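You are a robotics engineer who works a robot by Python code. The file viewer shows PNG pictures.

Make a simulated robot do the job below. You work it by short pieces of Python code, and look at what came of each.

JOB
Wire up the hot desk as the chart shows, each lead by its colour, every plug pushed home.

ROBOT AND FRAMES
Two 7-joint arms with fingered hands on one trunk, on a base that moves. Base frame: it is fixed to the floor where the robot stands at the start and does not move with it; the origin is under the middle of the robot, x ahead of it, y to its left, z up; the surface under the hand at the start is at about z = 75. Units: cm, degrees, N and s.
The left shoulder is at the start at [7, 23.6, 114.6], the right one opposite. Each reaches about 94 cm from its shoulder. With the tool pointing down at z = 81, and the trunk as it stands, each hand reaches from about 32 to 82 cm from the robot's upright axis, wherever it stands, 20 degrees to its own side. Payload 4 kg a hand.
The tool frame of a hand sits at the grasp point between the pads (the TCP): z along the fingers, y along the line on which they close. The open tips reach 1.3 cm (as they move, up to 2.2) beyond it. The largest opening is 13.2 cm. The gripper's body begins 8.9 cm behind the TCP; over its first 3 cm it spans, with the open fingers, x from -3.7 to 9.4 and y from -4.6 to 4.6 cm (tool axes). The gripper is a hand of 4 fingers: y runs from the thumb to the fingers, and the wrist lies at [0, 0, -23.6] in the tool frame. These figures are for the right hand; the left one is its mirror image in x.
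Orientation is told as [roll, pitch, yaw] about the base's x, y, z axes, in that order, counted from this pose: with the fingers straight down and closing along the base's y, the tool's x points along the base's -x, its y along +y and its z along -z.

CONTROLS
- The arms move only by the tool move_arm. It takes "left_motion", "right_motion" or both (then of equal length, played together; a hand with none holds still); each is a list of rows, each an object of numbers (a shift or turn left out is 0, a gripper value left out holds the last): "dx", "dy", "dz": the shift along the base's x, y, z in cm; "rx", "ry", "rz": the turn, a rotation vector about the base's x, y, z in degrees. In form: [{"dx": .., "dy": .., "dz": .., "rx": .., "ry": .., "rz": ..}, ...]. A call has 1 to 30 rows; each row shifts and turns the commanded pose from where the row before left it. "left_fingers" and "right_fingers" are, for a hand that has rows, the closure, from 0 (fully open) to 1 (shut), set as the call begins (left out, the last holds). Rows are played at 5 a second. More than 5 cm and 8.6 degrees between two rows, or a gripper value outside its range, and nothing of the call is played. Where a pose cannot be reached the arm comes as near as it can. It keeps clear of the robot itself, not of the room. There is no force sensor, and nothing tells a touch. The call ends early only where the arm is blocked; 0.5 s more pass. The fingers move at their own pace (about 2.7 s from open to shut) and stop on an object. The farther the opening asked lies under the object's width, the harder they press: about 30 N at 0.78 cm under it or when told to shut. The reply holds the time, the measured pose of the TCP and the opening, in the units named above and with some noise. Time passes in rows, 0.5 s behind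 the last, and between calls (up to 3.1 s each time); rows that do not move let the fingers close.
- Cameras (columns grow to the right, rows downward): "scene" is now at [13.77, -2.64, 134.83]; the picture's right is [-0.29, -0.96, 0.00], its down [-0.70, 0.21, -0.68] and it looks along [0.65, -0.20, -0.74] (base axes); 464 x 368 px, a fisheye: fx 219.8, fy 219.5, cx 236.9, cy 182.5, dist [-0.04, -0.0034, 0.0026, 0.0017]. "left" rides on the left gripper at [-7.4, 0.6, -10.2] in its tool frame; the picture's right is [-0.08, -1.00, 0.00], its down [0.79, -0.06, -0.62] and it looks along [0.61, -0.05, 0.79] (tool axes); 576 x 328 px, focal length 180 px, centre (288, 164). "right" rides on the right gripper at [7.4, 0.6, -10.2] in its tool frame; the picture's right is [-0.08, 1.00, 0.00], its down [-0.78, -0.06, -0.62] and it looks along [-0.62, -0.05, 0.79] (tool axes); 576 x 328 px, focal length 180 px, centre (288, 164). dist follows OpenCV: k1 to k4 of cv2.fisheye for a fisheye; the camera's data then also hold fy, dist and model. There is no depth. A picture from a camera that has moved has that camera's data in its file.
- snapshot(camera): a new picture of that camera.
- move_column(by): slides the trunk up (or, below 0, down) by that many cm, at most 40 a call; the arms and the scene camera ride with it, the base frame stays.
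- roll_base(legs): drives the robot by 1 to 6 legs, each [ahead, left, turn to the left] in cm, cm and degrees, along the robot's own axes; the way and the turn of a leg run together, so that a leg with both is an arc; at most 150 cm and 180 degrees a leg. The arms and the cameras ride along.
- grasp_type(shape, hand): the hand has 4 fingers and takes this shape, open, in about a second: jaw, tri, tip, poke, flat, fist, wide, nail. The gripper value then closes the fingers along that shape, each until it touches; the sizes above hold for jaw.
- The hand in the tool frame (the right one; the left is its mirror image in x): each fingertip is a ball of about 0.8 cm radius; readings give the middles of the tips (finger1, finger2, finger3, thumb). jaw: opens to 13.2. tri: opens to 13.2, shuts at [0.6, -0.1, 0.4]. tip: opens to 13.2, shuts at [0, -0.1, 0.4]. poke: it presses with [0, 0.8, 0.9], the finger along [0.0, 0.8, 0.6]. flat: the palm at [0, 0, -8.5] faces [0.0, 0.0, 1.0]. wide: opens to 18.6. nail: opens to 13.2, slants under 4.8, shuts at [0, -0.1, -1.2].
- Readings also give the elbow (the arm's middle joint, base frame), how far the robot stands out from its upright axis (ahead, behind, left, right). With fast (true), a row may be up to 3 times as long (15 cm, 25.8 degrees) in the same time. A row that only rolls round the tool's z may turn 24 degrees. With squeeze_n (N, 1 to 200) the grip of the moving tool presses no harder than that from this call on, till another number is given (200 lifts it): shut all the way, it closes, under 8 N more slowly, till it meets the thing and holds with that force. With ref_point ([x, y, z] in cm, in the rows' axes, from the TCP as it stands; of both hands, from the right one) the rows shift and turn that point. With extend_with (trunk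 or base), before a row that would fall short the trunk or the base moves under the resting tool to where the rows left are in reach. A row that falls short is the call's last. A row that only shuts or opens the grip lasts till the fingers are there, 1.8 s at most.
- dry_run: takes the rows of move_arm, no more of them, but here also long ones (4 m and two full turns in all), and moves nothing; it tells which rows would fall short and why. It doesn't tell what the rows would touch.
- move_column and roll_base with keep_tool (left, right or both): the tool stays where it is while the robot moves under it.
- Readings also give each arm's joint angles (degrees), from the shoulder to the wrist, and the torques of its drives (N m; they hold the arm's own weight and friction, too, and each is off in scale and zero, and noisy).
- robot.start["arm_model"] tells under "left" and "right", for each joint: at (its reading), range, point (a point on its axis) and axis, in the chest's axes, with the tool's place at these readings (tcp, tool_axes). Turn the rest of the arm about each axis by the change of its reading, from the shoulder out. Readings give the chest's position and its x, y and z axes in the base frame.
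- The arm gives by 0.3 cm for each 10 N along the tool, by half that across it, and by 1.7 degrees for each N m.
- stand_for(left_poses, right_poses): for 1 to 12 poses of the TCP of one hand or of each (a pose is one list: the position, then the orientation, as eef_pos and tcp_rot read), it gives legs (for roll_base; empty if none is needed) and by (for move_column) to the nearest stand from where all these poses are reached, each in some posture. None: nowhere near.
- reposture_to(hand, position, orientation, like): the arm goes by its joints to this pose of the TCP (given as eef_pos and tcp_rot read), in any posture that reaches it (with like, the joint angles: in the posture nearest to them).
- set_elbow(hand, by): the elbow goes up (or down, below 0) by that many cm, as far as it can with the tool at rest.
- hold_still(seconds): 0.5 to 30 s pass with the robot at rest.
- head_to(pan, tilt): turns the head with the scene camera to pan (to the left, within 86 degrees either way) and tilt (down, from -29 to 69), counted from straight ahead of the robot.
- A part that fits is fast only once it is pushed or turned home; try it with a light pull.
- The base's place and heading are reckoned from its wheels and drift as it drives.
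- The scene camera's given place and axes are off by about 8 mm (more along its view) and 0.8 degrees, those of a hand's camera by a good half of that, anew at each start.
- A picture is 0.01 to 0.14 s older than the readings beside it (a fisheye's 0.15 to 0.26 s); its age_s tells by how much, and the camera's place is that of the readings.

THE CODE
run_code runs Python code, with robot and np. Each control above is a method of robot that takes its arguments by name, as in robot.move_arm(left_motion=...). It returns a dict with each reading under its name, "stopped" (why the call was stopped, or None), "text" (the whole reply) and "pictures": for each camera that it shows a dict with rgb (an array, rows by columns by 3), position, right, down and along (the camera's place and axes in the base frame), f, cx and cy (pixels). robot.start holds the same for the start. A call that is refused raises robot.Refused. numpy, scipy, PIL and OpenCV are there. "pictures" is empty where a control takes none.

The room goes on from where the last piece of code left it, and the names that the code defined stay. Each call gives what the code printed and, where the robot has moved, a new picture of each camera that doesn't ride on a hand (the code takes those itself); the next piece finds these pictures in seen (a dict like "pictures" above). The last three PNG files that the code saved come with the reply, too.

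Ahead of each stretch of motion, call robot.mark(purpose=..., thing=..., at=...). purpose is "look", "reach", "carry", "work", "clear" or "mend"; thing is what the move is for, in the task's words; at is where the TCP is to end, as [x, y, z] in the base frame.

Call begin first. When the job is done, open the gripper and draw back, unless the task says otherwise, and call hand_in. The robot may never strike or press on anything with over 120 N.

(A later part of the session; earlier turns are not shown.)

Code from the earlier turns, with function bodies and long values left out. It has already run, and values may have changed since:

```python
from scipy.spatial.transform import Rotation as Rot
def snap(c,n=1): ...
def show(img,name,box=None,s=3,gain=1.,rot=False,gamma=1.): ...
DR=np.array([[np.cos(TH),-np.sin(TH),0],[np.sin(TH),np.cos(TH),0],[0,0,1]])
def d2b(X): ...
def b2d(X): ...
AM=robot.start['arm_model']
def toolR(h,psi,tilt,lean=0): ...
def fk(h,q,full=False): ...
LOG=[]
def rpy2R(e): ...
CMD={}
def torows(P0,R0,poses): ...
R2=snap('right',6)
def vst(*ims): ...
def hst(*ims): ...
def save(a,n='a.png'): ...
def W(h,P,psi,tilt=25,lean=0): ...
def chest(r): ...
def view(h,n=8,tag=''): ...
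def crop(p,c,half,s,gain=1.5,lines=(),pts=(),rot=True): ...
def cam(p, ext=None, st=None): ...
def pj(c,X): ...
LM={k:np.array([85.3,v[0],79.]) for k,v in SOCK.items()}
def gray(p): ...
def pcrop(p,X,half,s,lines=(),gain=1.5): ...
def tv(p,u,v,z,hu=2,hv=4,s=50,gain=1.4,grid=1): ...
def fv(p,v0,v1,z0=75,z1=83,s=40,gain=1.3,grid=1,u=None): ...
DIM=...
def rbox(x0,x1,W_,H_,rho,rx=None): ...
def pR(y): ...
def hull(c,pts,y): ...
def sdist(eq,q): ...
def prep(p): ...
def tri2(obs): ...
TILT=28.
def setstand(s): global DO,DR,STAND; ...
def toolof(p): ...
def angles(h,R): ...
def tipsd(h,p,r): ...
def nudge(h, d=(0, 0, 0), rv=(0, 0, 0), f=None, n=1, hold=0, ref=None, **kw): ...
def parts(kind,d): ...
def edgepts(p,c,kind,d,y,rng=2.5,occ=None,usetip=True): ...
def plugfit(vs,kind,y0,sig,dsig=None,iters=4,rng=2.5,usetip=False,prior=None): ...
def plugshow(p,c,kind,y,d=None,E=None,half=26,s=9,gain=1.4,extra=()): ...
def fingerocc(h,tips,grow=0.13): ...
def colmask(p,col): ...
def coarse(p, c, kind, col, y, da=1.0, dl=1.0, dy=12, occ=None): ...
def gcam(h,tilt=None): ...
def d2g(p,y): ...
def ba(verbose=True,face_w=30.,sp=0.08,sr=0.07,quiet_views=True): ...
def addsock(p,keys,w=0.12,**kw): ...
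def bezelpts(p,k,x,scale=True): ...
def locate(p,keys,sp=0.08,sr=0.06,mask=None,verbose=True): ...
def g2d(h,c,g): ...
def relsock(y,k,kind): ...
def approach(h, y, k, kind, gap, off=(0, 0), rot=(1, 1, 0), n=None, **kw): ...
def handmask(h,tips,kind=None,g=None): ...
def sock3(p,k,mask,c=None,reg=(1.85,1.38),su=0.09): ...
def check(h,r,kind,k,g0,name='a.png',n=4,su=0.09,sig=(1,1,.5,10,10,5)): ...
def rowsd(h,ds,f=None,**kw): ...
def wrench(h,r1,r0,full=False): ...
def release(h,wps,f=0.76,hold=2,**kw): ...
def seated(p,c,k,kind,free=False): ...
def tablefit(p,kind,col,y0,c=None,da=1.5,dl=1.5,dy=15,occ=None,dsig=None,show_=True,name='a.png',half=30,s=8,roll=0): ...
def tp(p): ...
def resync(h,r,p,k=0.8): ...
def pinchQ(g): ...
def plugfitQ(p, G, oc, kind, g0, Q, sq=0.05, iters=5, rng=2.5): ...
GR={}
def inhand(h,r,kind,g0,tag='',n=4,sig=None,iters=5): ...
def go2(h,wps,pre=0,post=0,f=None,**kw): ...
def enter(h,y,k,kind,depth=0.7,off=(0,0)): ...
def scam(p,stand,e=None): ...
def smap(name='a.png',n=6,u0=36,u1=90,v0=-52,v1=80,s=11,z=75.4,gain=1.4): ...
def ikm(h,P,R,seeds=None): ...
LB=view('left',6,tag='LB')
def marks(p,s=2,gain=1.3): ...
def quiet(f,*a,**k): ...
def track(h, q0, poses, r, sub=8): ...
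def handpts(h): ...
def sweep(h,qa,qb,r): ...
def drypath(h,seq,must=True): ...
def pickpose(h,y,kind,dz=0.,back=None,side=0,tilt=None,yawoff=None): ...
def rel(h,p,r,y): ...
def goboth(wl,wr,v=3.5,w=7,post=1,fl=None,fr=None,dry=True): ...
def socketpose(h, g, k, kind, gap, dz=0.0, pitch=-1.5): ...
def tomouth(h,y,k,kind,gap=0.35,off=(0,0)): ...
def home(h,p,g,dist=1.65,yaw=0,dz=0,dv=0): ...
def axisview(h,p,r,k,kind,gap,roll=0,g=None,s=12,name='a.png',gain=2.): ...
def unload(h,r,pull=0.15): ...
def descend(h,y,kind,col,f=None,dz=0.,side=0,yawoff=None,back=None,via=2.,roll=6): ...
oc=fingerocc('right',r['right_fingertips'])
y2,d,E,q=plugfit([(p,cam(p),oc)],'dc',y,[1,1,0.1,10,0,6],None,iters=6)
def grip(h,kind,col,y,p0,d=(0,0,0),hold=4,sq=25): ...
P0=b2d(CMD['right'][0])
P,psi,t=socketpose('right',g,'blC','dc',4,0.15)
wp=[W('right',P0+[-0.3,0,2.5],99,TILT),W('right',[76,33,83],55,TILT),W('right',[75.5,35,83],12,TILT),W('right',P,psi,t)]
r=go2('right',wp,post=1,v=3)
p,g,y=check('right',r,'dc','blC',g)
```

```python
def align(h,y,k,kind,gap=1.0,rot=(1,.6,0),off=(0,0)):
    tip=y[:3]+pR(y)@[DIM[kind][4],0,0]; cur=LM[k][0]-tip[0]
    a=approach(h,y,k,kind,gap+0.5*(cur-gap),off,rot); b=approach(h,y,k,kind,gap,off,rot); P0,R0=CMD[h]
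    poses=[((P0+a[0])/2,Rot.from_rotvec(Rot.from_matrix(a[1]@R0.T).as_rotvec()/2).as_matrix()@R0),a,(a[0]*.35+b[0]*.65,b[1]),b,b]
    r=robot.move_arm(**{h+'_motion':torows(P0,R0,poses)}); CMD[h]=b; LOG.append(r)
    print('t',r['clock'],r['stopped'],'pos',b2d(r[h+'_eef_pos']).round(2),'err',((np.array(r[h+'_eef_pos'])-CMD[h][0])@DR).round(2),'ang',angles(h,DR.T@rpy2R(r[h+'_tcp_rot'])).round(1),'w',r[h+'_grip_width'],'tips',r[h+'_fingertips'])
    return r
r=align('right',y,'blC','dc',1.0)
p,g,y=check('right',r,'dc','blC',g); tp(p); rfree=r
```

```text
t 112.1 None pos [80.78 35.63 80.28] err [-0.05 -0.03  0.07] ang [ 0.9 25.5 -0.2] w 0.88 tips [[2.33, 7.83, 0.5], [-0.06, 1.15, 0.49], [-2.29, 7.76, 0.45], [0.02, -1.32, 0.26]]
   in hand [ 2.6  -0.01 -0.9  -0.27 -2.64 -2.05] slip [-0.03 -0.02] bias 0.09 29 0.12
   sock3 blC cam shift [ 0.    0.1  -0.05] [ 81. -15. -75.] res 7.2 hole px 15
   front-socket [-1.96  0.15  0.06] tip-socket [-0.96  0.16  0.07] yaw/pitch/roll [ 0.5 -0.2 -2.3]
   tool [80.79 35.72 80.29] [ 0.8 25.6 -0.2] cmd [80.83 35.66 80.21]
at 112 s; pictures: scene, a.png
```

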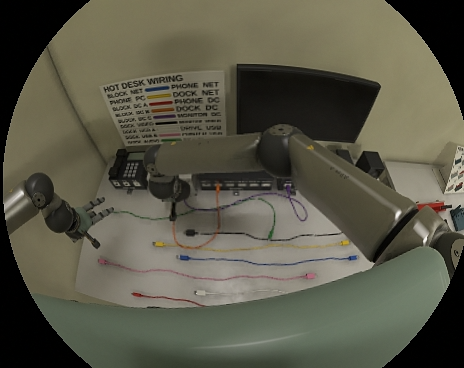

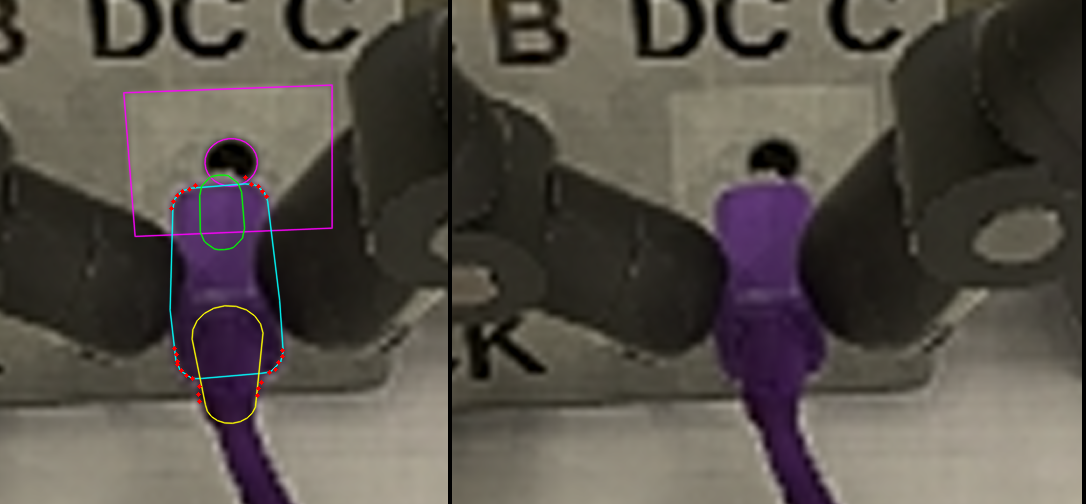

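```python
def relsock(y,k,kind):
    tip=y[:3]+pR(y)@[DIM[kind][4],0,0]; rear=y[:3]+pR(y)@[-DIM[kind][0]+.3,0,0]
    print('   gap',round(LM[k][0]-y[0],2),'tip',(tip-LM[k]).round(2),'rear(v,z)',(rear-LM[k])[1:].round(2),'ypr',y[3:].round(1)); return tip
robot.mark(purpose='work',thing='purple plug into BLOCK DC C',at=list(d2b([82.7,35.6,80.2])))
r=enter('right',y,'blC','dc',0.65); wrench('right',r,rfree)
p,g,y=check('right',r,'dc','blC',g); tp(p)
```

```text
t 113.8 None pos [82.26 35.5  80.2 ] err [-0.18 -0.    0.06] ang [ 0.7 25.8 -0.1] w 0.87 tips [[2.33, 7.83, 0.5], [-0.06, 1.15, 0.49], [-2.36, 7.79, 0.37], [0.01, -1.22, 0.3]] tq [20.25, -0.25, 6.38, -1.27, 0.15, -1.49, -0.03]
   push force (desk) [ 3.5 -1.3  0.2] res [ 0.06 -0.85 -0.58 -0.26 -0.02 -0.02  0.04]
   in hand [ 2.57  0.02 -1.02  0.04  0.38 -0.68] slip [-0.03 -0.02] bias 0.19 25 0.14
   sock3 blC cam shift [0.   0.13 0.16] [48. 13.  0.] res 4.5 hole px 0
   gap 0.55 tip [ 0.45 -0.03 -0.11] rear(v,z) [-0.07  0.04] ypr [ 0.6  2.7 -0.9]
   tool [82.23 35.48 80.07] [ 0.6 25.7 -0.2] cmd [82.44 35.5  80.14]
at 114 s; pictures: scene, a.png
```

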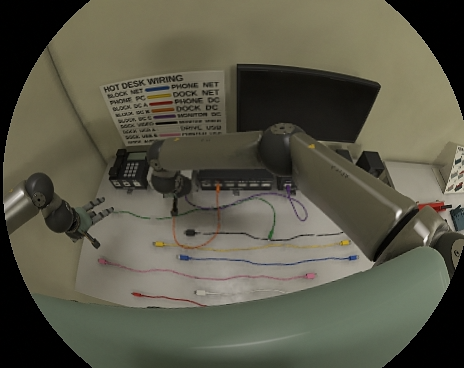

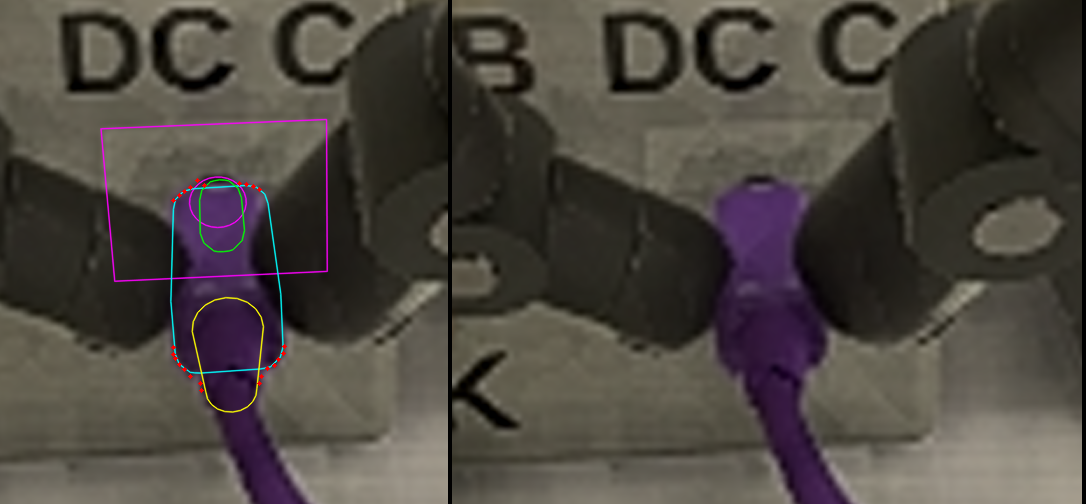

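```python
def home(h,p,g,dist=1.4,yaw=0,dz=-0.2,dv=0,dv0=0,dz0=0):
    P_=b2d(CMD[h][0]); ref=P_+toolof(p)[1]@toolR(h,0,TILT).T@(g[:3]+pR(g)@GR[h])
    P0,R0=CMD[h]; c=d2b(ref); poses=[]
    for a,b in [(.15,.2),(.35,.45),(.55,.7),(.78,.9),(1,1),(1,1)]:
        q=Rot.from_euler('z',yaw*b,degrees=True).as_matrix(); poses.append((c+q@(P0-c)+DR@np.array([dist*a,dv0+dv*a,dz0+dz*a]),q@R0))
    r=robot.move_arm(**{h+'_motion':torows(P0,R0,poses)}); CMD[h]=poses[-1]; LOG.append(r)
    print('t',r['clock'],r['stopped'],'pos',b2d(r[h+'_eef_pos']).round(2),'err',((np.array(r[h+'_eef_pos'])-CMD[h][0])@DR).round(2),'ang',angles(h,DR.T@rpy2R(r[h+'_tcp_rot'])).round(1),'w',r[h+'_grip_width'],'tips',r[h+'_fingertips'])
    g2=g.copy(); Q=GR[h]; c_=g[:3]+pR(g)@Q; g2[3]-=yaw; g2[:3]=c_-pR(g2)@Q
    return r,g2
r,g0=home('right',p,g,1.45,5,-0.15,-0.03,0,-0.08); wrench('right',r,rfree)
p,g,y=check('right',r,'dc','blC',g0); tp(p)
```

```text
t 115.1 None pos [83.07 35.5  79.96] err [-0.81  0.04  0.05] ang [ 6.  25.5 -0.4] w 0.93 tips [[2.33, 7.83, 0.5], [-0.02, 1.22, 0.43], [-2.36, 7.79, 0.37], [-0.01, -1.07, 0.25]]
   push force (desk) [18.8  2.7 -3.3] res [ 0.56  0.13 -0.01 -0.22  0.01  0.11 -0.15]
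   in hand [ 2.55 -0.09 -0.96 -5.49 -1.4  -0.86] slip [-0.05 -0.03] bias 0.16 24 0.1
   sock3 blC cam shift [ 0.   -0.02  0.13] [22. 28.  0.] res 4.3 hole px 0
   gap -0.12 tip [ 1.12 -0.01 -0.18] rear(v,z) [-0.04 -0.12] ypr [ 0.5  1.1 -1.4]
   tool [82.92 35.52 79.94] [ 6.  25.5 -0.3] cmd [83.89 35.46 79.91]
at 115 s; pictures: scene, a.png
```

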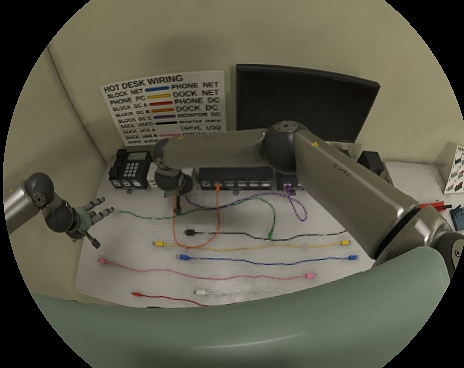

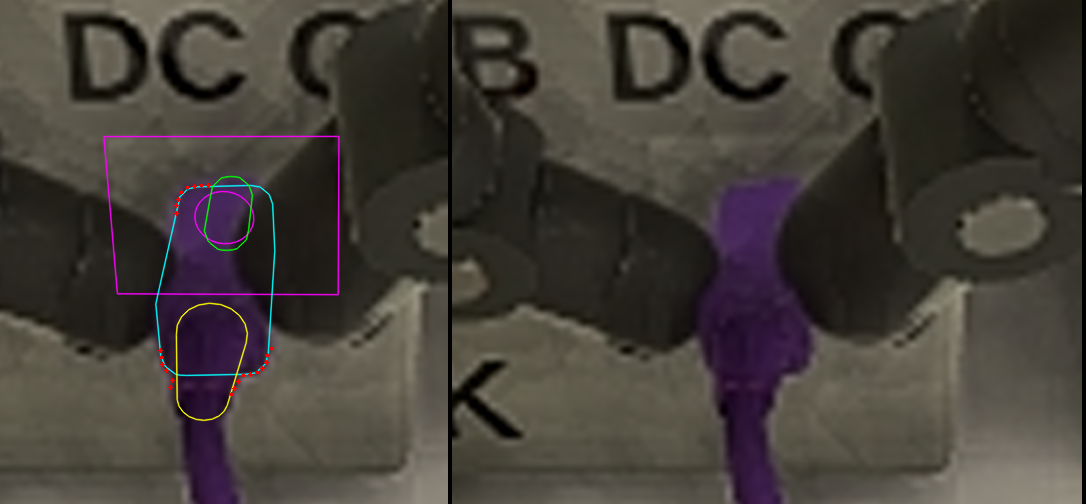

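```python
r=unload('right',r)
robot.mark(purpose='clear',thing='purple plug in BLOCK DC C',at=list(d2b([76,27,88])))
P0=b2d(CMD['right'][0])
wp=[W('right',P0+[-0.9,0,2.8],6,26),W('right',[77,27,88],22,24)]
drypath('right',wp)
r=go2('right',wp,pre=2,post=1,f=0.78)
p=view('right',6,tag='R10'); R10=p; tp(p)
c=locate(p,['dkNET','blA'],verbose=False)
ims=[]
for k in ('blB','blC'):
    y_,E=seated(p,c,k,'dc',False); ims.append(plugshow(p,c,'dc',y_,None,E,half=16,s=12))
save(hst(*ims,crop(p,(287.5,163.5),(288,164),1.6,1.4)),'b.png')
S7=smap('a.png',u0=40)
```

```text
t 116.0 None pos [82.95 35.4  79.98] err [ 0.23 -0.06  0.07] ang [ 5.5 26.  -0.3] w 0.9 tips [[2.33, 7.83, 0.5], [-0.02, 1.22, 0.43], [-2.36, 7.79, 0.37], [-0.01, -1.07, 0.25]] tq [17.29, -1.4, 6.52, -0.49, -0.25, -0.36, -0.18]
every row is in reach
t 119.2 None rows 9 pos [77.18 27.11 88.  ] err [0.18 0.11 0.  ] ang [22.  24.  -0.1] w 2.79 q [87.0, 9.0, -105.0, 104.0, -71.0, -31.0, 79.0] tips [[2.31, 10.15, -1.23], [-0.04, 2.31, 0.64], [-2.27, 10.18, -1.21], [-0.05, -2.42, 0.31]]
   tool [77.3  27.   87.85] [21.9 23.9 -0.1] cmd [77. 27. 88.]
  seated blB gap 0.06 [0. 0.] [ 2.3 -3.6  0.1] (54, 0.169)
  seated blC gap 0.13 [0. 0.] [ 1.9 -3.5 -1.2] (53, 0.16)
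at 119 s; pictures: scene, b.png, a.png
```

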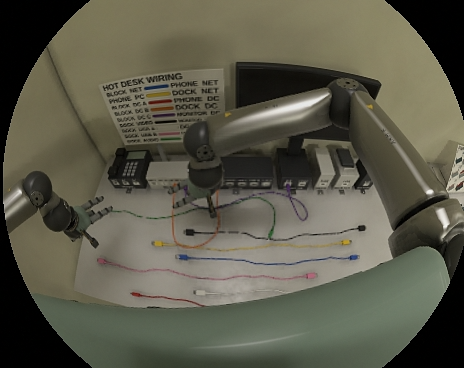

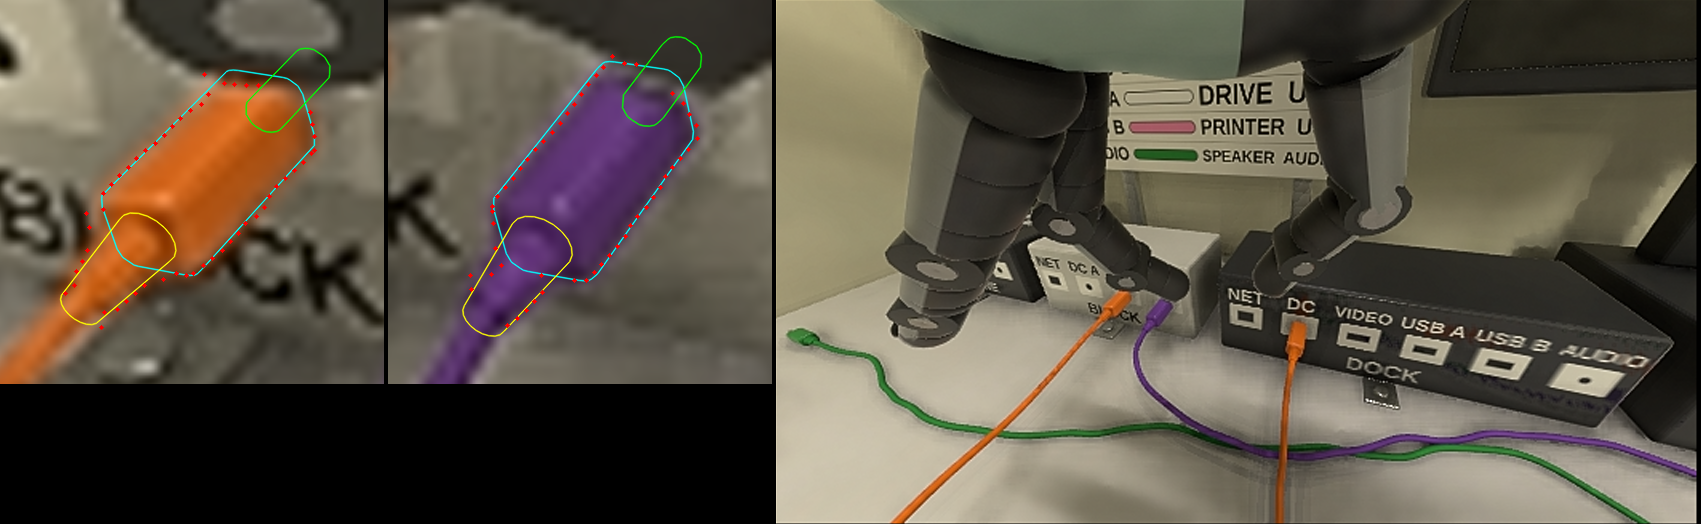

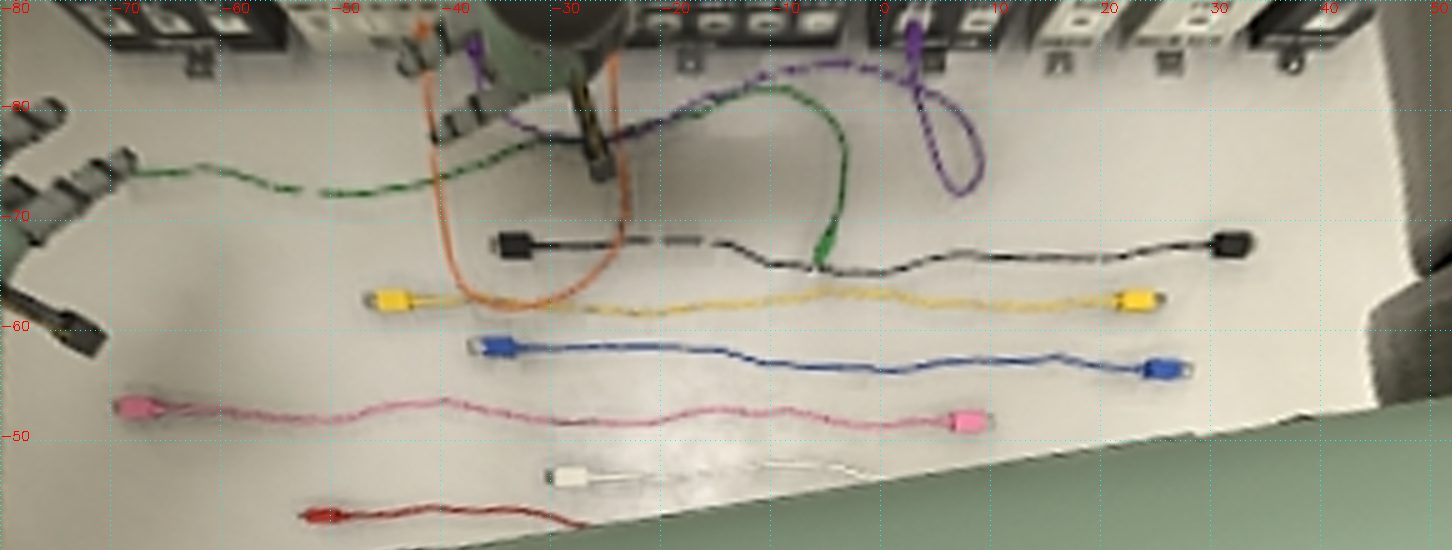

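```python
def pred(h,seq,r,dz=0):
    rr=dict(r); rr['chest position']=np.array(r['chest position']); 
    for (q_,e),(P_,R_) in zip(track(h,r[h+'_joint angles'],seq,r),seq):
        rg=np.array(AM[h]['range']); c,A=chest(r); el=b2d(c+A@fk(h,q_,True)[2][3])
        print('  ',b2d(P_).round(0),q_.round(),'err',round(e,1),'margin',np.min(np.minimum(q_-rg[:,0],rg[:,1]-q_)).round(),'elbow',el.round())
wp=[W('right',[73,14,88],90,26),W('right',[70.8,4.5,82.5],166,TILT)]
rest=[W('right',[69,4.7,76.4],168,TILT),W('right',[69,3,84],150,TILT),W('right',[67,-14,90],60,TILT),W('right',[66,-40,93],-20,TILT),W('right',[65,-62,95],-50,TILT),W('right',[70,-45,88],-15,TILT),W('right',[76,-37.4,80.4],3,27),W('right',[84,-37.4,80],7,26)]
pred('right',wp+rest,r); drypath('right',wp+rest,False)
```

```text
[73. 14. 88.] [  91.   46. -115.  119.  -42.   -5.  -14.] err 0.0 margin 25.0 elbow [ 68. -25. 127.]
   [71.  4. 82.] [  97.   30. -133.   96.  -51.   30.  -94.] err 0.0 margin 14.0 elbow [ 71. -17. 129.]
   [69.  5. 76.] [  89.   27. -135.   91.  -47.   26.  -96.] err 0.0 margin 12.0 elbow [ 72. -15. 125.]
   [69.  3. 84.] [  97.   42. -130.  105.  -49.   24.  -80.] err 0.0 margin 17.0 elbow [ 69. -24. 129.]
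   [ 67. -14.  90.] [ 107.  108. -126.  133.  -54.   -3.  -31.] err 0.0 margin 11.0 elbow [ 36. -41. 124.]
   [ 66. -40.  93.] [ 106.  130. -110.  125.  -63.  -23.   17.] err 0.0 margin 17.0 elbow [ 24. -38. 121.]
   [ 65. -62.  95.] [ 107.  120. -104.   89.  -65.  -20.   22.] err 0.0 margin 19.0 elbow [ 29. -40. 123.]
   [ 70. -45.  88.] [ 107.  122. -120.  108.  -50.  -17.    3.] err 0.0 margin 25.0 elbow [ 28. -40. 122.]
   [ 76. -37.  80.] [ 113.  106. -144.  101.  -33.  -11.   -4.] err 0.0 margin 3.0 elbow [ 38. -41. 123.]
   [ 84. -37.  80.] [ 105.   85. -147.   88.  -23.   -0.    6.] err 0.0 margin 0.0 elbow [ 49. -40. 127.]
every row is in reach
at 119 s; pictures: scene
```

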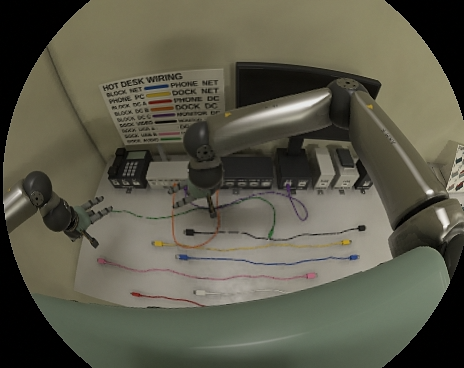

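```python
robot.mark(purpose='reach',thing='green lead, right plug',at=list(d2b([69,4.7,76.4])))
r=go2('right',wp,post=1)
p=view('right',6,tag='R11'); R11=p; tp(p); resync('right',r,p)
DIM['au']=[2.5,1.15,1.15,0.26,1.3,0.35,0.35,1.2,0.38,0.25]
yG=tablefit(p,'au','green',[66.6,5.3,0,166,0,0],occ=fingerocc('right',r['right_fingertips']),da=1.5,dl=1.5,roll=15,dsig=[.3,.1,.1,.05,0,0,0,0,0,0])
save(hst(pcrop(R2,[72,-10.7,75.6],16,14),pcrop(LB,[74.2,70.6,75.6],16,14),pcrop(R11,yG[:3]+[1,0,0],24,9.3)),'b.png')
```

```text
t 124.2 None rows 24 pos [70.72  4.28 82.45] err [-0.08 -0.22 -0.05] ang [166.   28.2  -0.2] w 2.79 q [92.0, 32.0, -127.0, 95.0, -57.0, 27.0, -97.0] tips [[2.31, 10.15, -1.23], [-0.04, 2.31, 0.64], [-2.27, 10.18, -1.21], [-0.05, -2.42, 0.31]]
   tool [70.83  4.24 82.5 ] [165.9  28.2  -0.2] cmd [70.8  4.5 82.5]
   on table [ 66.03   5.6   75.56 156.83   0.     2.33] (59, 0.142) [2.44 1.08 1.13 0.27 1.3  0.35 0.35 1.2  0.38 0.25]
at 124 s; pictures: scene, a.png, b.png
```

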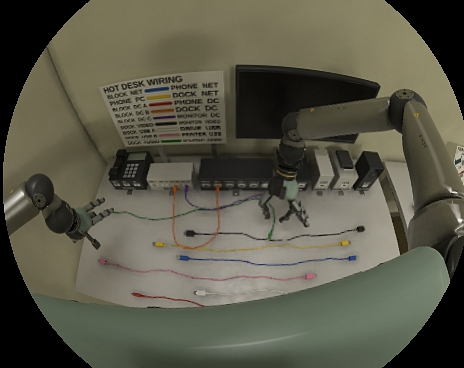

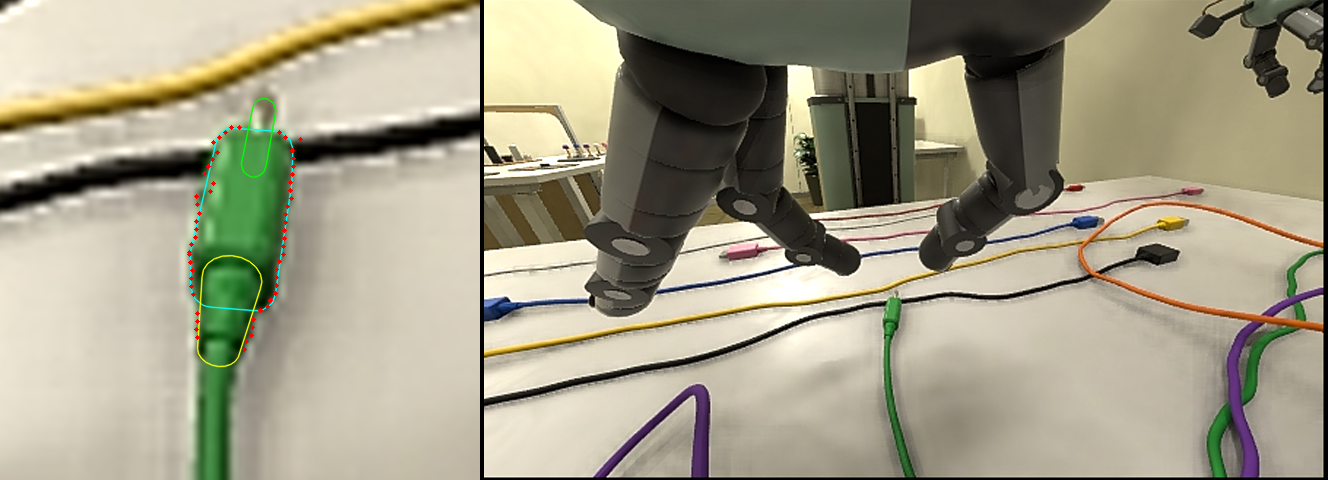

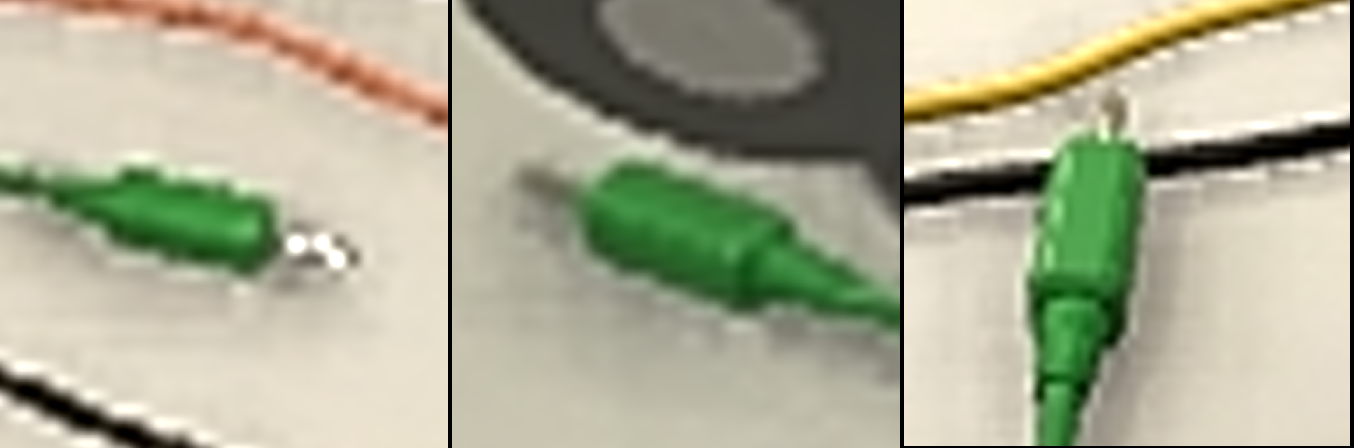

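```python
DIM['au']=[2.42,1.1,1.1,0.29,1.4,0.35,0.35,1.2,0.37,0.25]
LEAN={'right':3.,'left':-3.}
def descend(h,y,kind,col,f=None,dz=0.,side=0,yawoff=None,back=None,via=2.,roll=6,lean=None):
    P,psi,t=pickpose(h,y,kind,dz=dz,side=side,yawoff=yawoff,back=back); fw=np.array([np.cos(np.radians(psi)),np.sin(np.radians(psi)),0]); ln=LEAN[h] if lean is None else lean
    r=go2(h,[W(h,P-0.3*fw+[0,0,via],psi,t,ln),W(h,P,psi,t,ln)],post=1,v=2.2,f=f)
    p=view(h,4); tp(p); oc=fingerocc(h,r[h+'_fingertips'])
    y2,d,E,q=plugfit([(p,cam(p),oc)],kind,y,[1,1,0.1,10,0,roll],None,iters=6); print('   plug',y2.round(2),q); rel(h,p,r,y2)
    save(hst(plugshow(p,cam(p),kind,y2,d,E[0],half=28,s=7),crop(p,pj(gcam(h),[0,0,-.5]),(70,28),7,1.7)))
    return r,p,y2
yG=tablefit(R11,'au','green',yG,da=0,roll=10,show_=False)
r,p,y=descend('right',yG,'au','green',f=0.835,dz=-0.08,back=1.98)
```

```text
on table [ 66.     5.6   75.53 156.93   0.     2.24] (57, 0.175) 
t 125.9 None rows 6 pos [68.05  4.85 76.47] err [0.07 0.19 0.13] ang [160.2  28.1   2.6] w 2.23 q [84.0, 31.0, -127.0, 92.0, -53.0, 21.0, -91.0] tips [[2.31, 10.15, -1.23], [-0.13, 1.86, 0.47], [-2.31, 10.11, -1.08], [-0.04, -1.87, 0.3]]
   tool [67.94  4.84 76.56] [160.2  28.1   2.5] cmd [67.98  4.66 76.34]
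   plug [ 65.88   5.61  75.53 157.32   0.     1.51] (62, 0.151)
   tips rel. plug [[-5.32, 9.91, 1.47], [-1.96, 1.81, 0.76], [-1.17, 9.99, 3.52], [-1.93, -1.93, 0.7]]
at 126 s; pictures: scene, a.png
```

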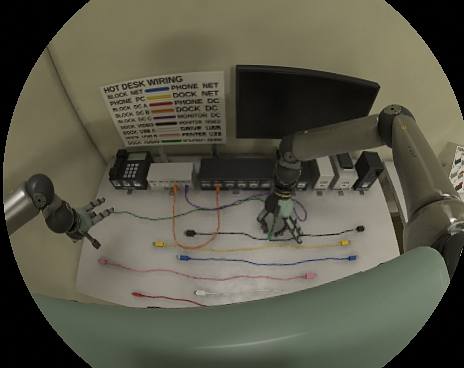

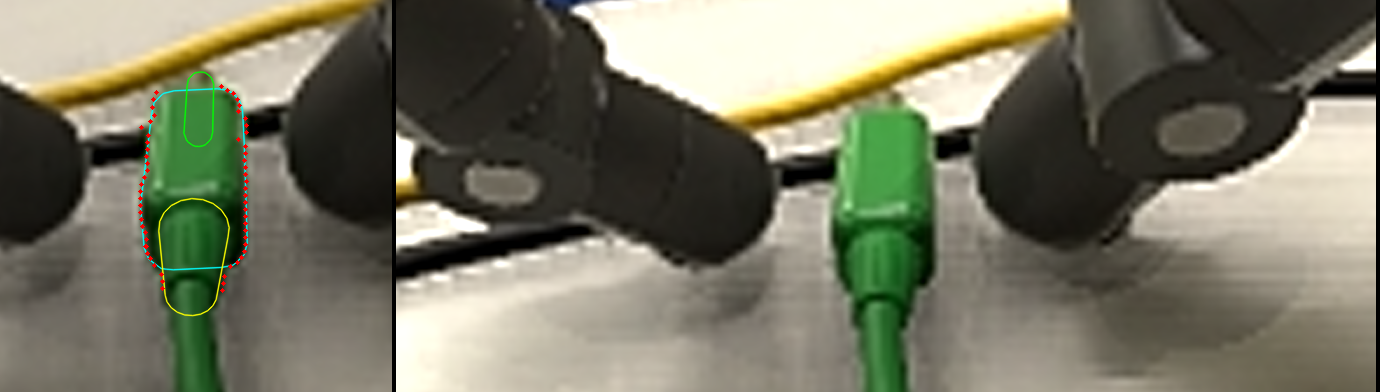

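```python
rprev=r; pprev=p
fw=np.array([np.cos(np.radians(160)),np.sin(np.radians(160)),0])
r=nudge('right',(0,0,-0.25),-2.5*fw,n=2,hold=1); wrench('right',r,rprev)
p=view('right',4); tp(p); oc=fingerocc('right',r['right_fingertips'])
y2,d,E,q=plugfit([(p,cam(p),oc)],'au',y,[1,1,0.1,10,0,6],None,iters=6); print('   plug',y2.round(2),q); rel('right',p,r,y2)
cen=pj(gcam('right'),[0,0,-.6]); save(vst(crop(pprev,cen,(55,22),10,1.7),crop(p,cen,(55,22),10,1.7)))
```

```text
t 127.0 None pos [67.98  4.84 76.51] err [-0.    0.18  0.42] ang [ 1.601e+02  2.820e+01 -1.000e-01] w 2.07 tips [-0.13, 1.86, 0.47] [-0.04, -1.87, 0.3] tq [15.17, 2.98, 4.27, -2.03, 0.22, -1.4, 0.07]
   push force (desk) [ 0.5  1.5 -3.8] res [-0.11 -0.   -0.29 -0.32  0.02  0.07  0.09]
   tool [67.9   4.9  76.47] [160.2  28.1   0. ] cmd [67.98  4.66 76.09]
   plug [ 65.78   5.69  75.49 157.54   0.     1.07] (63, 0.235)
   tips rel. plug [[-5.34, 9.94, 0.98], [-2.01, 1.8, 0.63], [-1.19, 10.09, 3.02], [-2.0, -1.94, 0.73]]
at 127 s; pictures: scene, a.png
```

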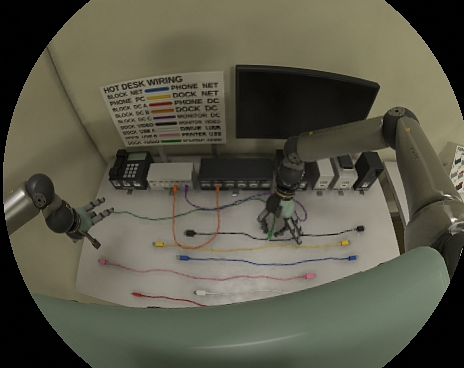

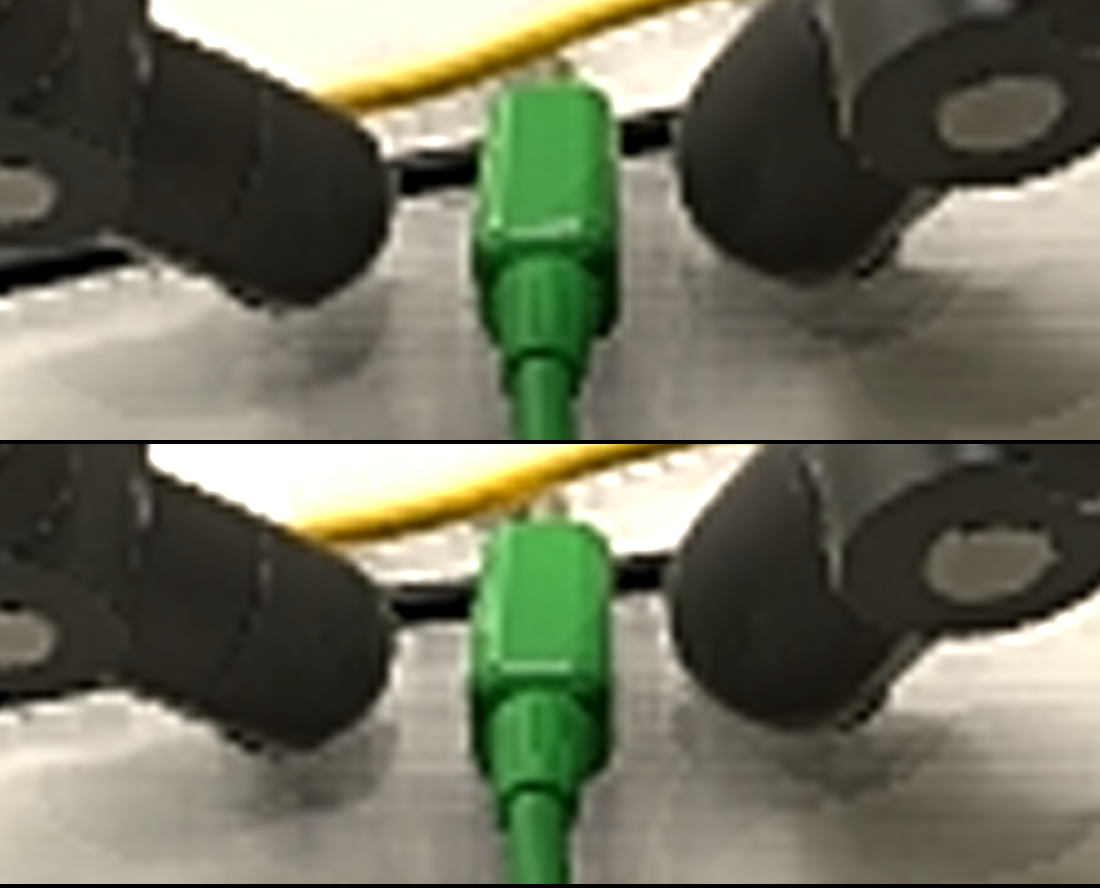

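```python
LEAN={'right':0.,'left':0.}
r,p,g=grip('right','au','green',y2,p,d=(0,0,0.25))
```

```text
t 128.5 None pos [68.13  4.8  76.42] err [0.14 0.13 0.08] ang [160.1  28.    0.3] w 0.8 tips [[2.31, 9.43, -0.42], [0.02, 0.9, 0.31], [-2.3, 9.11, -0.28], [0.03, -1.25, 0.24]] tq [16.63, 2.32, 5.36, -1.17, -0.5, -0.17, 0.01]
   grip [ 2.35 -0.02 -0.97 -0.17 -0.8  -0.73] (21, 0.285) Q [-2.13 -0.01  0.55]
at 129 s; pictures: scene, a.png
```

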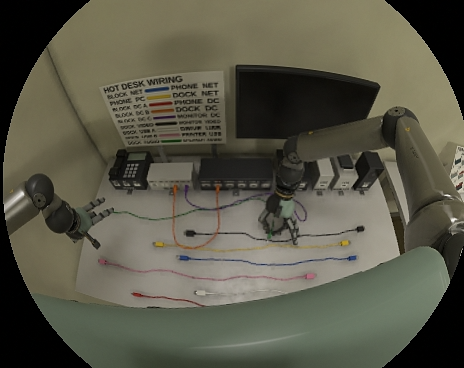

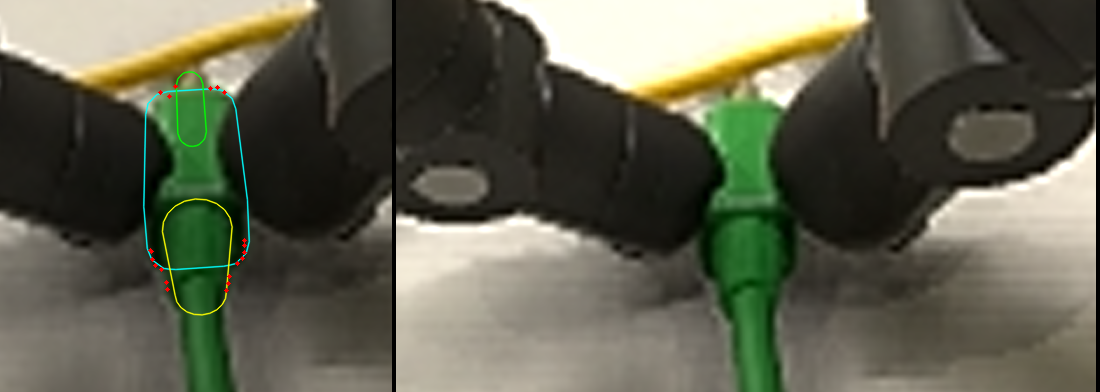

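```python
robot.mark(purpose='carry',thing='green lead to SPEAKER AUDIO',at=list(d2b([82.8,-37.4,80.2])))
P0=b2d(CMD['right'][0])
wp=[W('right',P0+[0,0,3],160,TILT),W('right',[69,2,88],135,TILT),W('right',[68,-8,93],50,TILT),W('right',[68,-22,93],-25,TILT)]
rest=[W('right',[67,-45,92],-55,TILT),W('right',[66,-62,93],-60,TILT),W('right',[69,-47,88],-20,TILT),W('right',[76,-37.4,80.4],3,27),W('right',[84,-37.4,80],7,26)]
pred('right',wp+rest,r); drypath('right',wp+rest)
r=go2('right',wp,v=3.5,w=7.5)
p,g,E=inhand('right',r,'au',g)
save(hst(plugshow(p,gcam('right'),'au',g,None,E,half=28,s=7),crop(p,(287.5,163.5),(288,164),1.2,1.4)))
S8=snap('scene',3); show(S8,'b.png',(70,130,420,320),4,1.4)
```

```text
[68.  5. 79.] [  87.   35. -126.   97.  -53.   21.  -91.] err 0.0 margin 21.0 elbow [ 70. -20. 125.]
   [69.  2. 88.] [  95.   54. -120.  112.  -55.   20.  -70.] err 0.0 margin 27.0 elbow [ 65. -29. 129.]
   [68. -8. 93.] [  96.   97. -116.  142.  -49.  -15.   -6.] err 0.0 margin 2.0 elbow [ 42. -41. 127.]
   [ 68. -22.  93.] [ 130.  100. -144.  143.  -80.  -42.   77.] err 0.7 margin 1.0 elbow [ 42. -41. 124.]
   [ 67. -45.  92.] [ 118.  120. -120.  117.  -77.  -39.   58.] err 0.0 margin 7.0 elbow [ 31. -40. 120.]
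   [ 66. -62.  93.] [ 119.  118. -114.   86.  -67.  -30.   31.] err 0.0 margin 17.0 elbow [ 32. -40. 121.]
   [ 69. -47.  88.] [ 116.  126. -122.  105.  -55.  -21.    2.] err 0.0 margin 21.0 elbow [ 27. -38. 119.]
   [ 76. -37.  80.] [ 104.  102. -140.  101.  -27.  -10.   -1.] err 0.0 margin 7.0 elbow [ 39. -41. 125.]
   [ 84. -37.  80.] [ 102.   83. -145.   88.  -21.    0.    7.] err 0.0 margin 2.0 elbow [ 49. -40. 127.]
right hand would fall short: row 4, 5 (row 4: joint 4 at its end (1 is at the shoulder); short by 12.4 cm and 66.0 degrees; another posture of the arm reaches the last pose; with extend_with the robot looks for a place from which the rows are in reach)
Traceback (most recent call last):
  File "code95", line 6, in <module>
    pred('right',wp+rest,r); drypath('right',wp+rest)
                             ~~~~~~~^^^^^^^^^^^^^^^^^
  File "code64", line 4, in drypath
    if must and 'every row' not in t: raise RuntimeError('path not reachable')
                                      ^^^^^^^^^^^^^^^^^^^^^^^^^^^^^^^^^^^^^^^^
RuntimeError: path not reachable
at 129 s; pictures: scene
```

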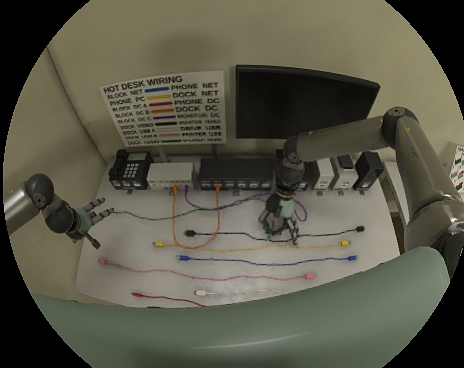

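```python
wp=[W('right',P0+[0,0,3],160,TILT),W('right',[70,3,86],135,TILT),W('right',[74,-4,89],55,TILT),W('right',[75,-22,90],-25,TILT)]
rest=[W('right',[69,-45,90],-55,TILT),W('right',[66,-62,93],-60,TILT),W('right',[69,-47,88],-20,TILT),W('right',[76,-37.4,80.4],3,27),W('right',[84,-37.4,80],7,26)]
pred('right',wp+rest,r); drypath('right',wp+rest)
r=go2('right',wp,v=3.5,w=7.5)
p,g,E=inhand('right',r,'au',g)
save(hst(plugshow(p,gcam('right'),'au',g,None,E,half=28,s=7),crop(p,(287.5,163.5),(288,164),1.2,1.4)))
S8=snap('scene',3); show(S8,'b.png',(70,130,420,320),4,1.4)
```

```text
[68.  5. 79.] [  87.   35. -126.   97.  -53.   21.  -91.] err 0.0 margin 21.0 elbow [ 70. -20. 125.]
   [70.  3. 86.] [  92.   51. -120.  108.  -53.   19.  -70.] err 0.0 margin 27.0 elbow [ 66. -28. 128.]
   [74. -4. 89.] [  88.   80. -115.  129.  -40.  -15.   -8.] err 0.0 margin 15.0 elbow [ 52. -39. 127.]
   [ 75. -22.  90.] [  90.   86. -113.  131.  -64.  -42.   73.] err 0.0 margin 13.0 elbow [ 49. -40. 127.]
   [ 69. -45.  90.] [  91.  109. -111.  114.  -60.  -34.   63.] err 0.0 margin 24.0 elbow [ 35. -41. 127.]
   [ 66. -62.  93.] [  92.  113. -105.   89.  -56.  -19.   40.] err 0.0 margin 28.0 elbow [ 32. -41. 127.]
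   [ 69. -47.  88.] [  89.  118. -114.  107.  -38.  -14.   12.] err 0.0 margin 29.0 elbow [ 30. -41. 128.]
   [ 76. -37.  80.] [  88.   99. -129.  101.  -23.   -9.    2.] err 0.0 margin 18.0 elbow [ 41. -42. 127.]
   [ 84. -37.  80.] [  89.   85. -130.   87.  -23.   -1.    5.] err 0.0 margin 17.0 elbow [ 49. -40. 126.]
every row is in reach
t 134.9 None rows 28 pos [ 75.06 -21.93  90.08] err [0.06 0.07 0.08] ang [-24.9  28.1  -0.3] w 0.68 q [93.0, 86.0, -116.0, 132.0, -66.0, -42.0, 74.0] tips [[2.33, 7.72, 0.33], [-0.03, 1.08, 0.54], [-2.25, 7.82, 0.39], [-0.07, -1.32, 0.24]]
   in hand [ 2.28 -0.07 -0.98 -2.27 -2.84  2.77] slip [-0.09 -0.08] bias 0.04 30 0.11
at 135 s; pictures: scene, a.png, b.png
```

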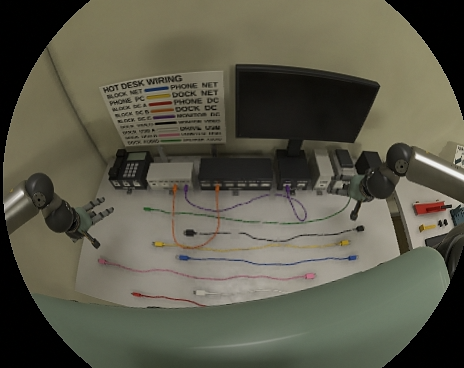

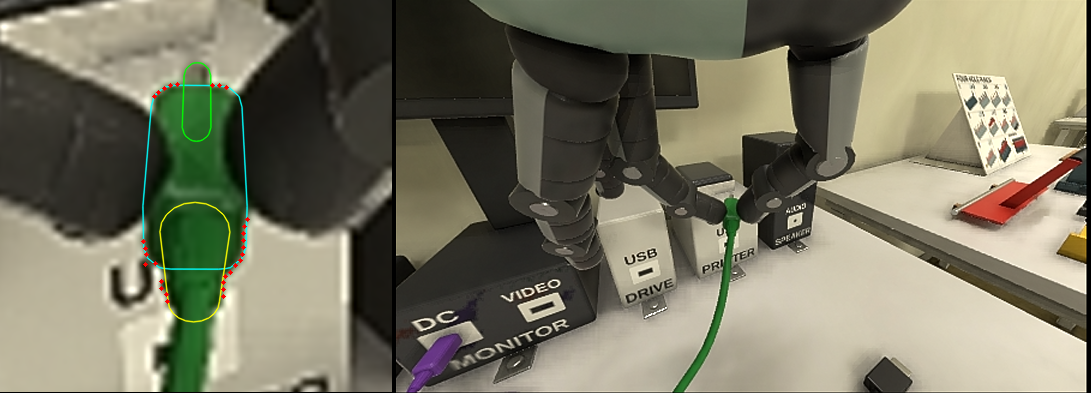

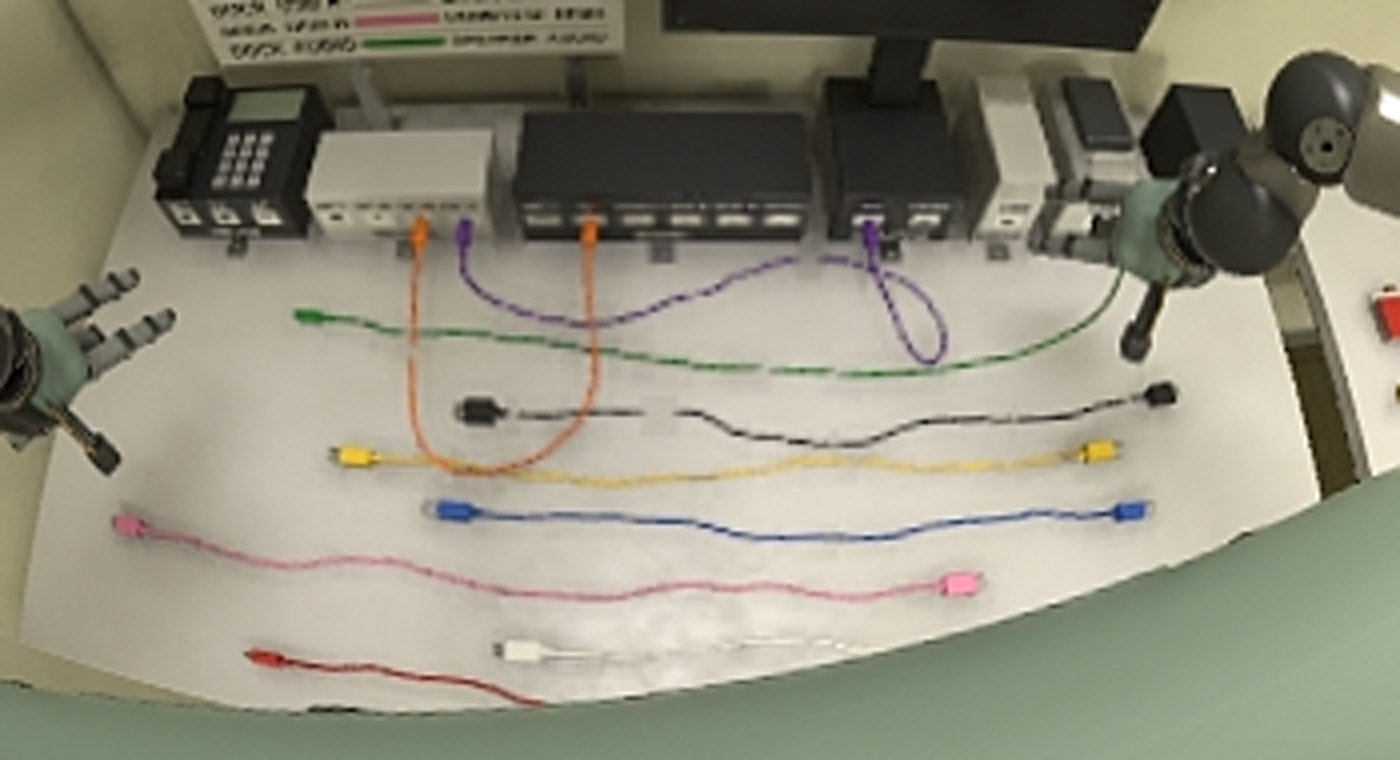

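```python
wp=[W('right',[73,-40,90.5],-45,TILT),W('right',[75,-60,93],-72,TILT)]
rest=[W('right',[68,-54,87],-55,TILT),W('right',[67,-44,84],-15,TILT),W('right',[76,-37.4,80.4],3,27),W('right',[84,-37.4,80],7,26)]
drypath('right',wp+rest)
r=go2('right',wp,v=3.5)
S9=smap('a.png',u0=48,v0=-62,v1=60)
```

```text
every row is in reach
t 138.8 None rows 13 pos [ 75.3  -60.06  93.14] err [ 0.3  -0.06  0.14] ang [-72.   28.    0.1] w 0.0 q [89.0, 96.0, -101.0, 78.0, -65.0, -22.0, 61.0] tips [[2.36, 8.7, 0.03], [-0.03, 0.48, 0.46], [-2.3, 8.71, -0.08], [0.04, -0.72, 0.34]]
at 142 s; pictures: scene, a.png
```

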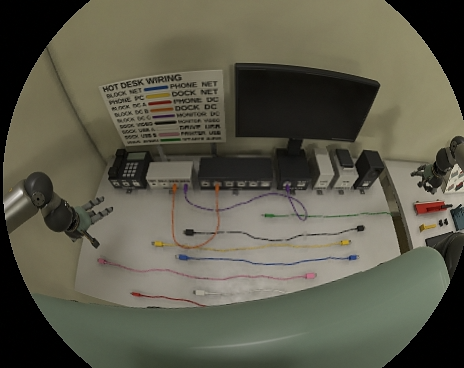

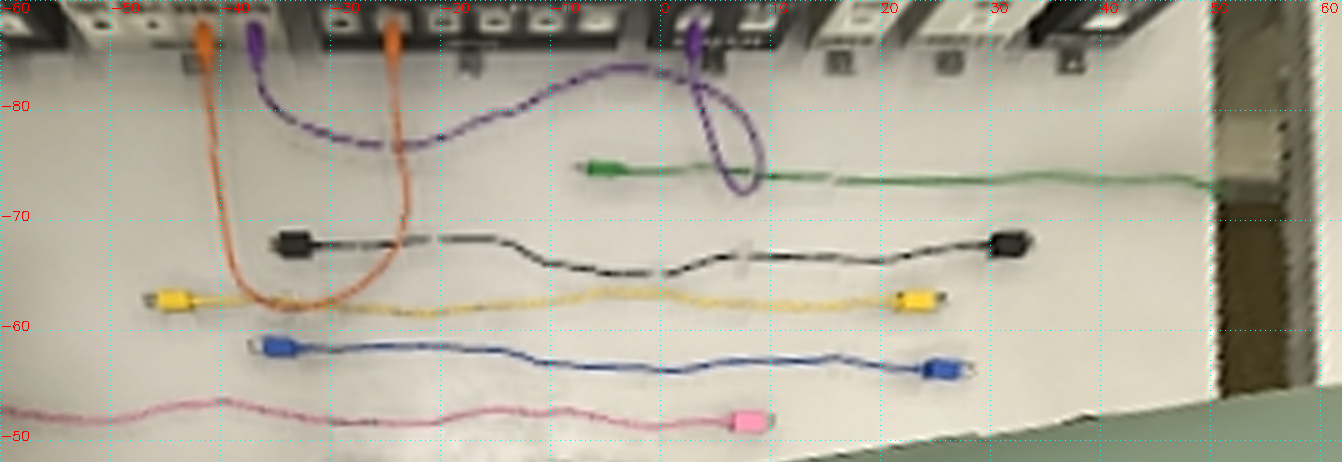

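```python
robot.mark(purpose='mend',thing='green lead hanging over the edge: take its left plug',at=list(d2b([74.5,4,76.5])))
r=robot.grasp_type(shape='nail',hand='right'); LOG.append(r); print(r['right_fingertips'],r['right_grip_width'])
wp=[W('right',[73,-35,93],-20,TILT),W('right',[73,-12,89],50,TILT),W('right',[74,1,84.5],90,TILT)]
pred('right',wp,r); drypath('right',wp)
r=go2('right',wp,post=1,f=0.82)
p=view('right',6,tag='R12'); R12=p; tp(p); resync('right',r,p)
yG=tablefit(p,'au','green',[74.6,6.4,0,90,0,0],da=1.5,dl=1.5,roll=15)
show(p,'b.png',(170,60,420,230),6,1.6,rot=True)
```

```text
[[2.33, 10.16, -1.14], [0.02, 7.1, 0.6], [-2.35, 10.16, -1.11], [-0.11, -6.86, 0.58]] 12.2
   [ 73. -35.  93.] [  87.  110. -103.  125.  -54.  -26.   36.] err 0.0 margin 19.0 elbow [ 34. -42. 128.]
   [ 73. -12.  89.] [  84.   93. -110.  128.  -41.   -9.  -15.] err 0.0 margin 16.0 elbow [ 44. -41. 127.]
   [74.  1. 84.] [  82.   66. -111.  115.  -42.    2.  -37.] err 0.0 margin 29.0 elbow [ 59. -34. 125.]
every row is in reach
t 150.6 None rows 26 pos [74.16  1.19 84.36] err [ 0.16  0.19 -0.14] ang [90.2 27.7  0. ] w 2.35 q [82.0, 66.0, -112.0, 115.0, -42.0, 2.0, -37.0] tips [[2.25, 9.9, -1.0], [0.05, 1.91, -1.09], [-2.3, 10.3, -1.2], [-0.02, -2.22, -1.33]]
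   tool [74.18  1.2  84.16] [90.1 27.7  0. ] cmd [74.   1.  84.5]
   on table [74.38  6.32 75.53 86.61  0.    0.79] (60, 0.125)
at 151 s; pictures: scene, a.png, b.png
```

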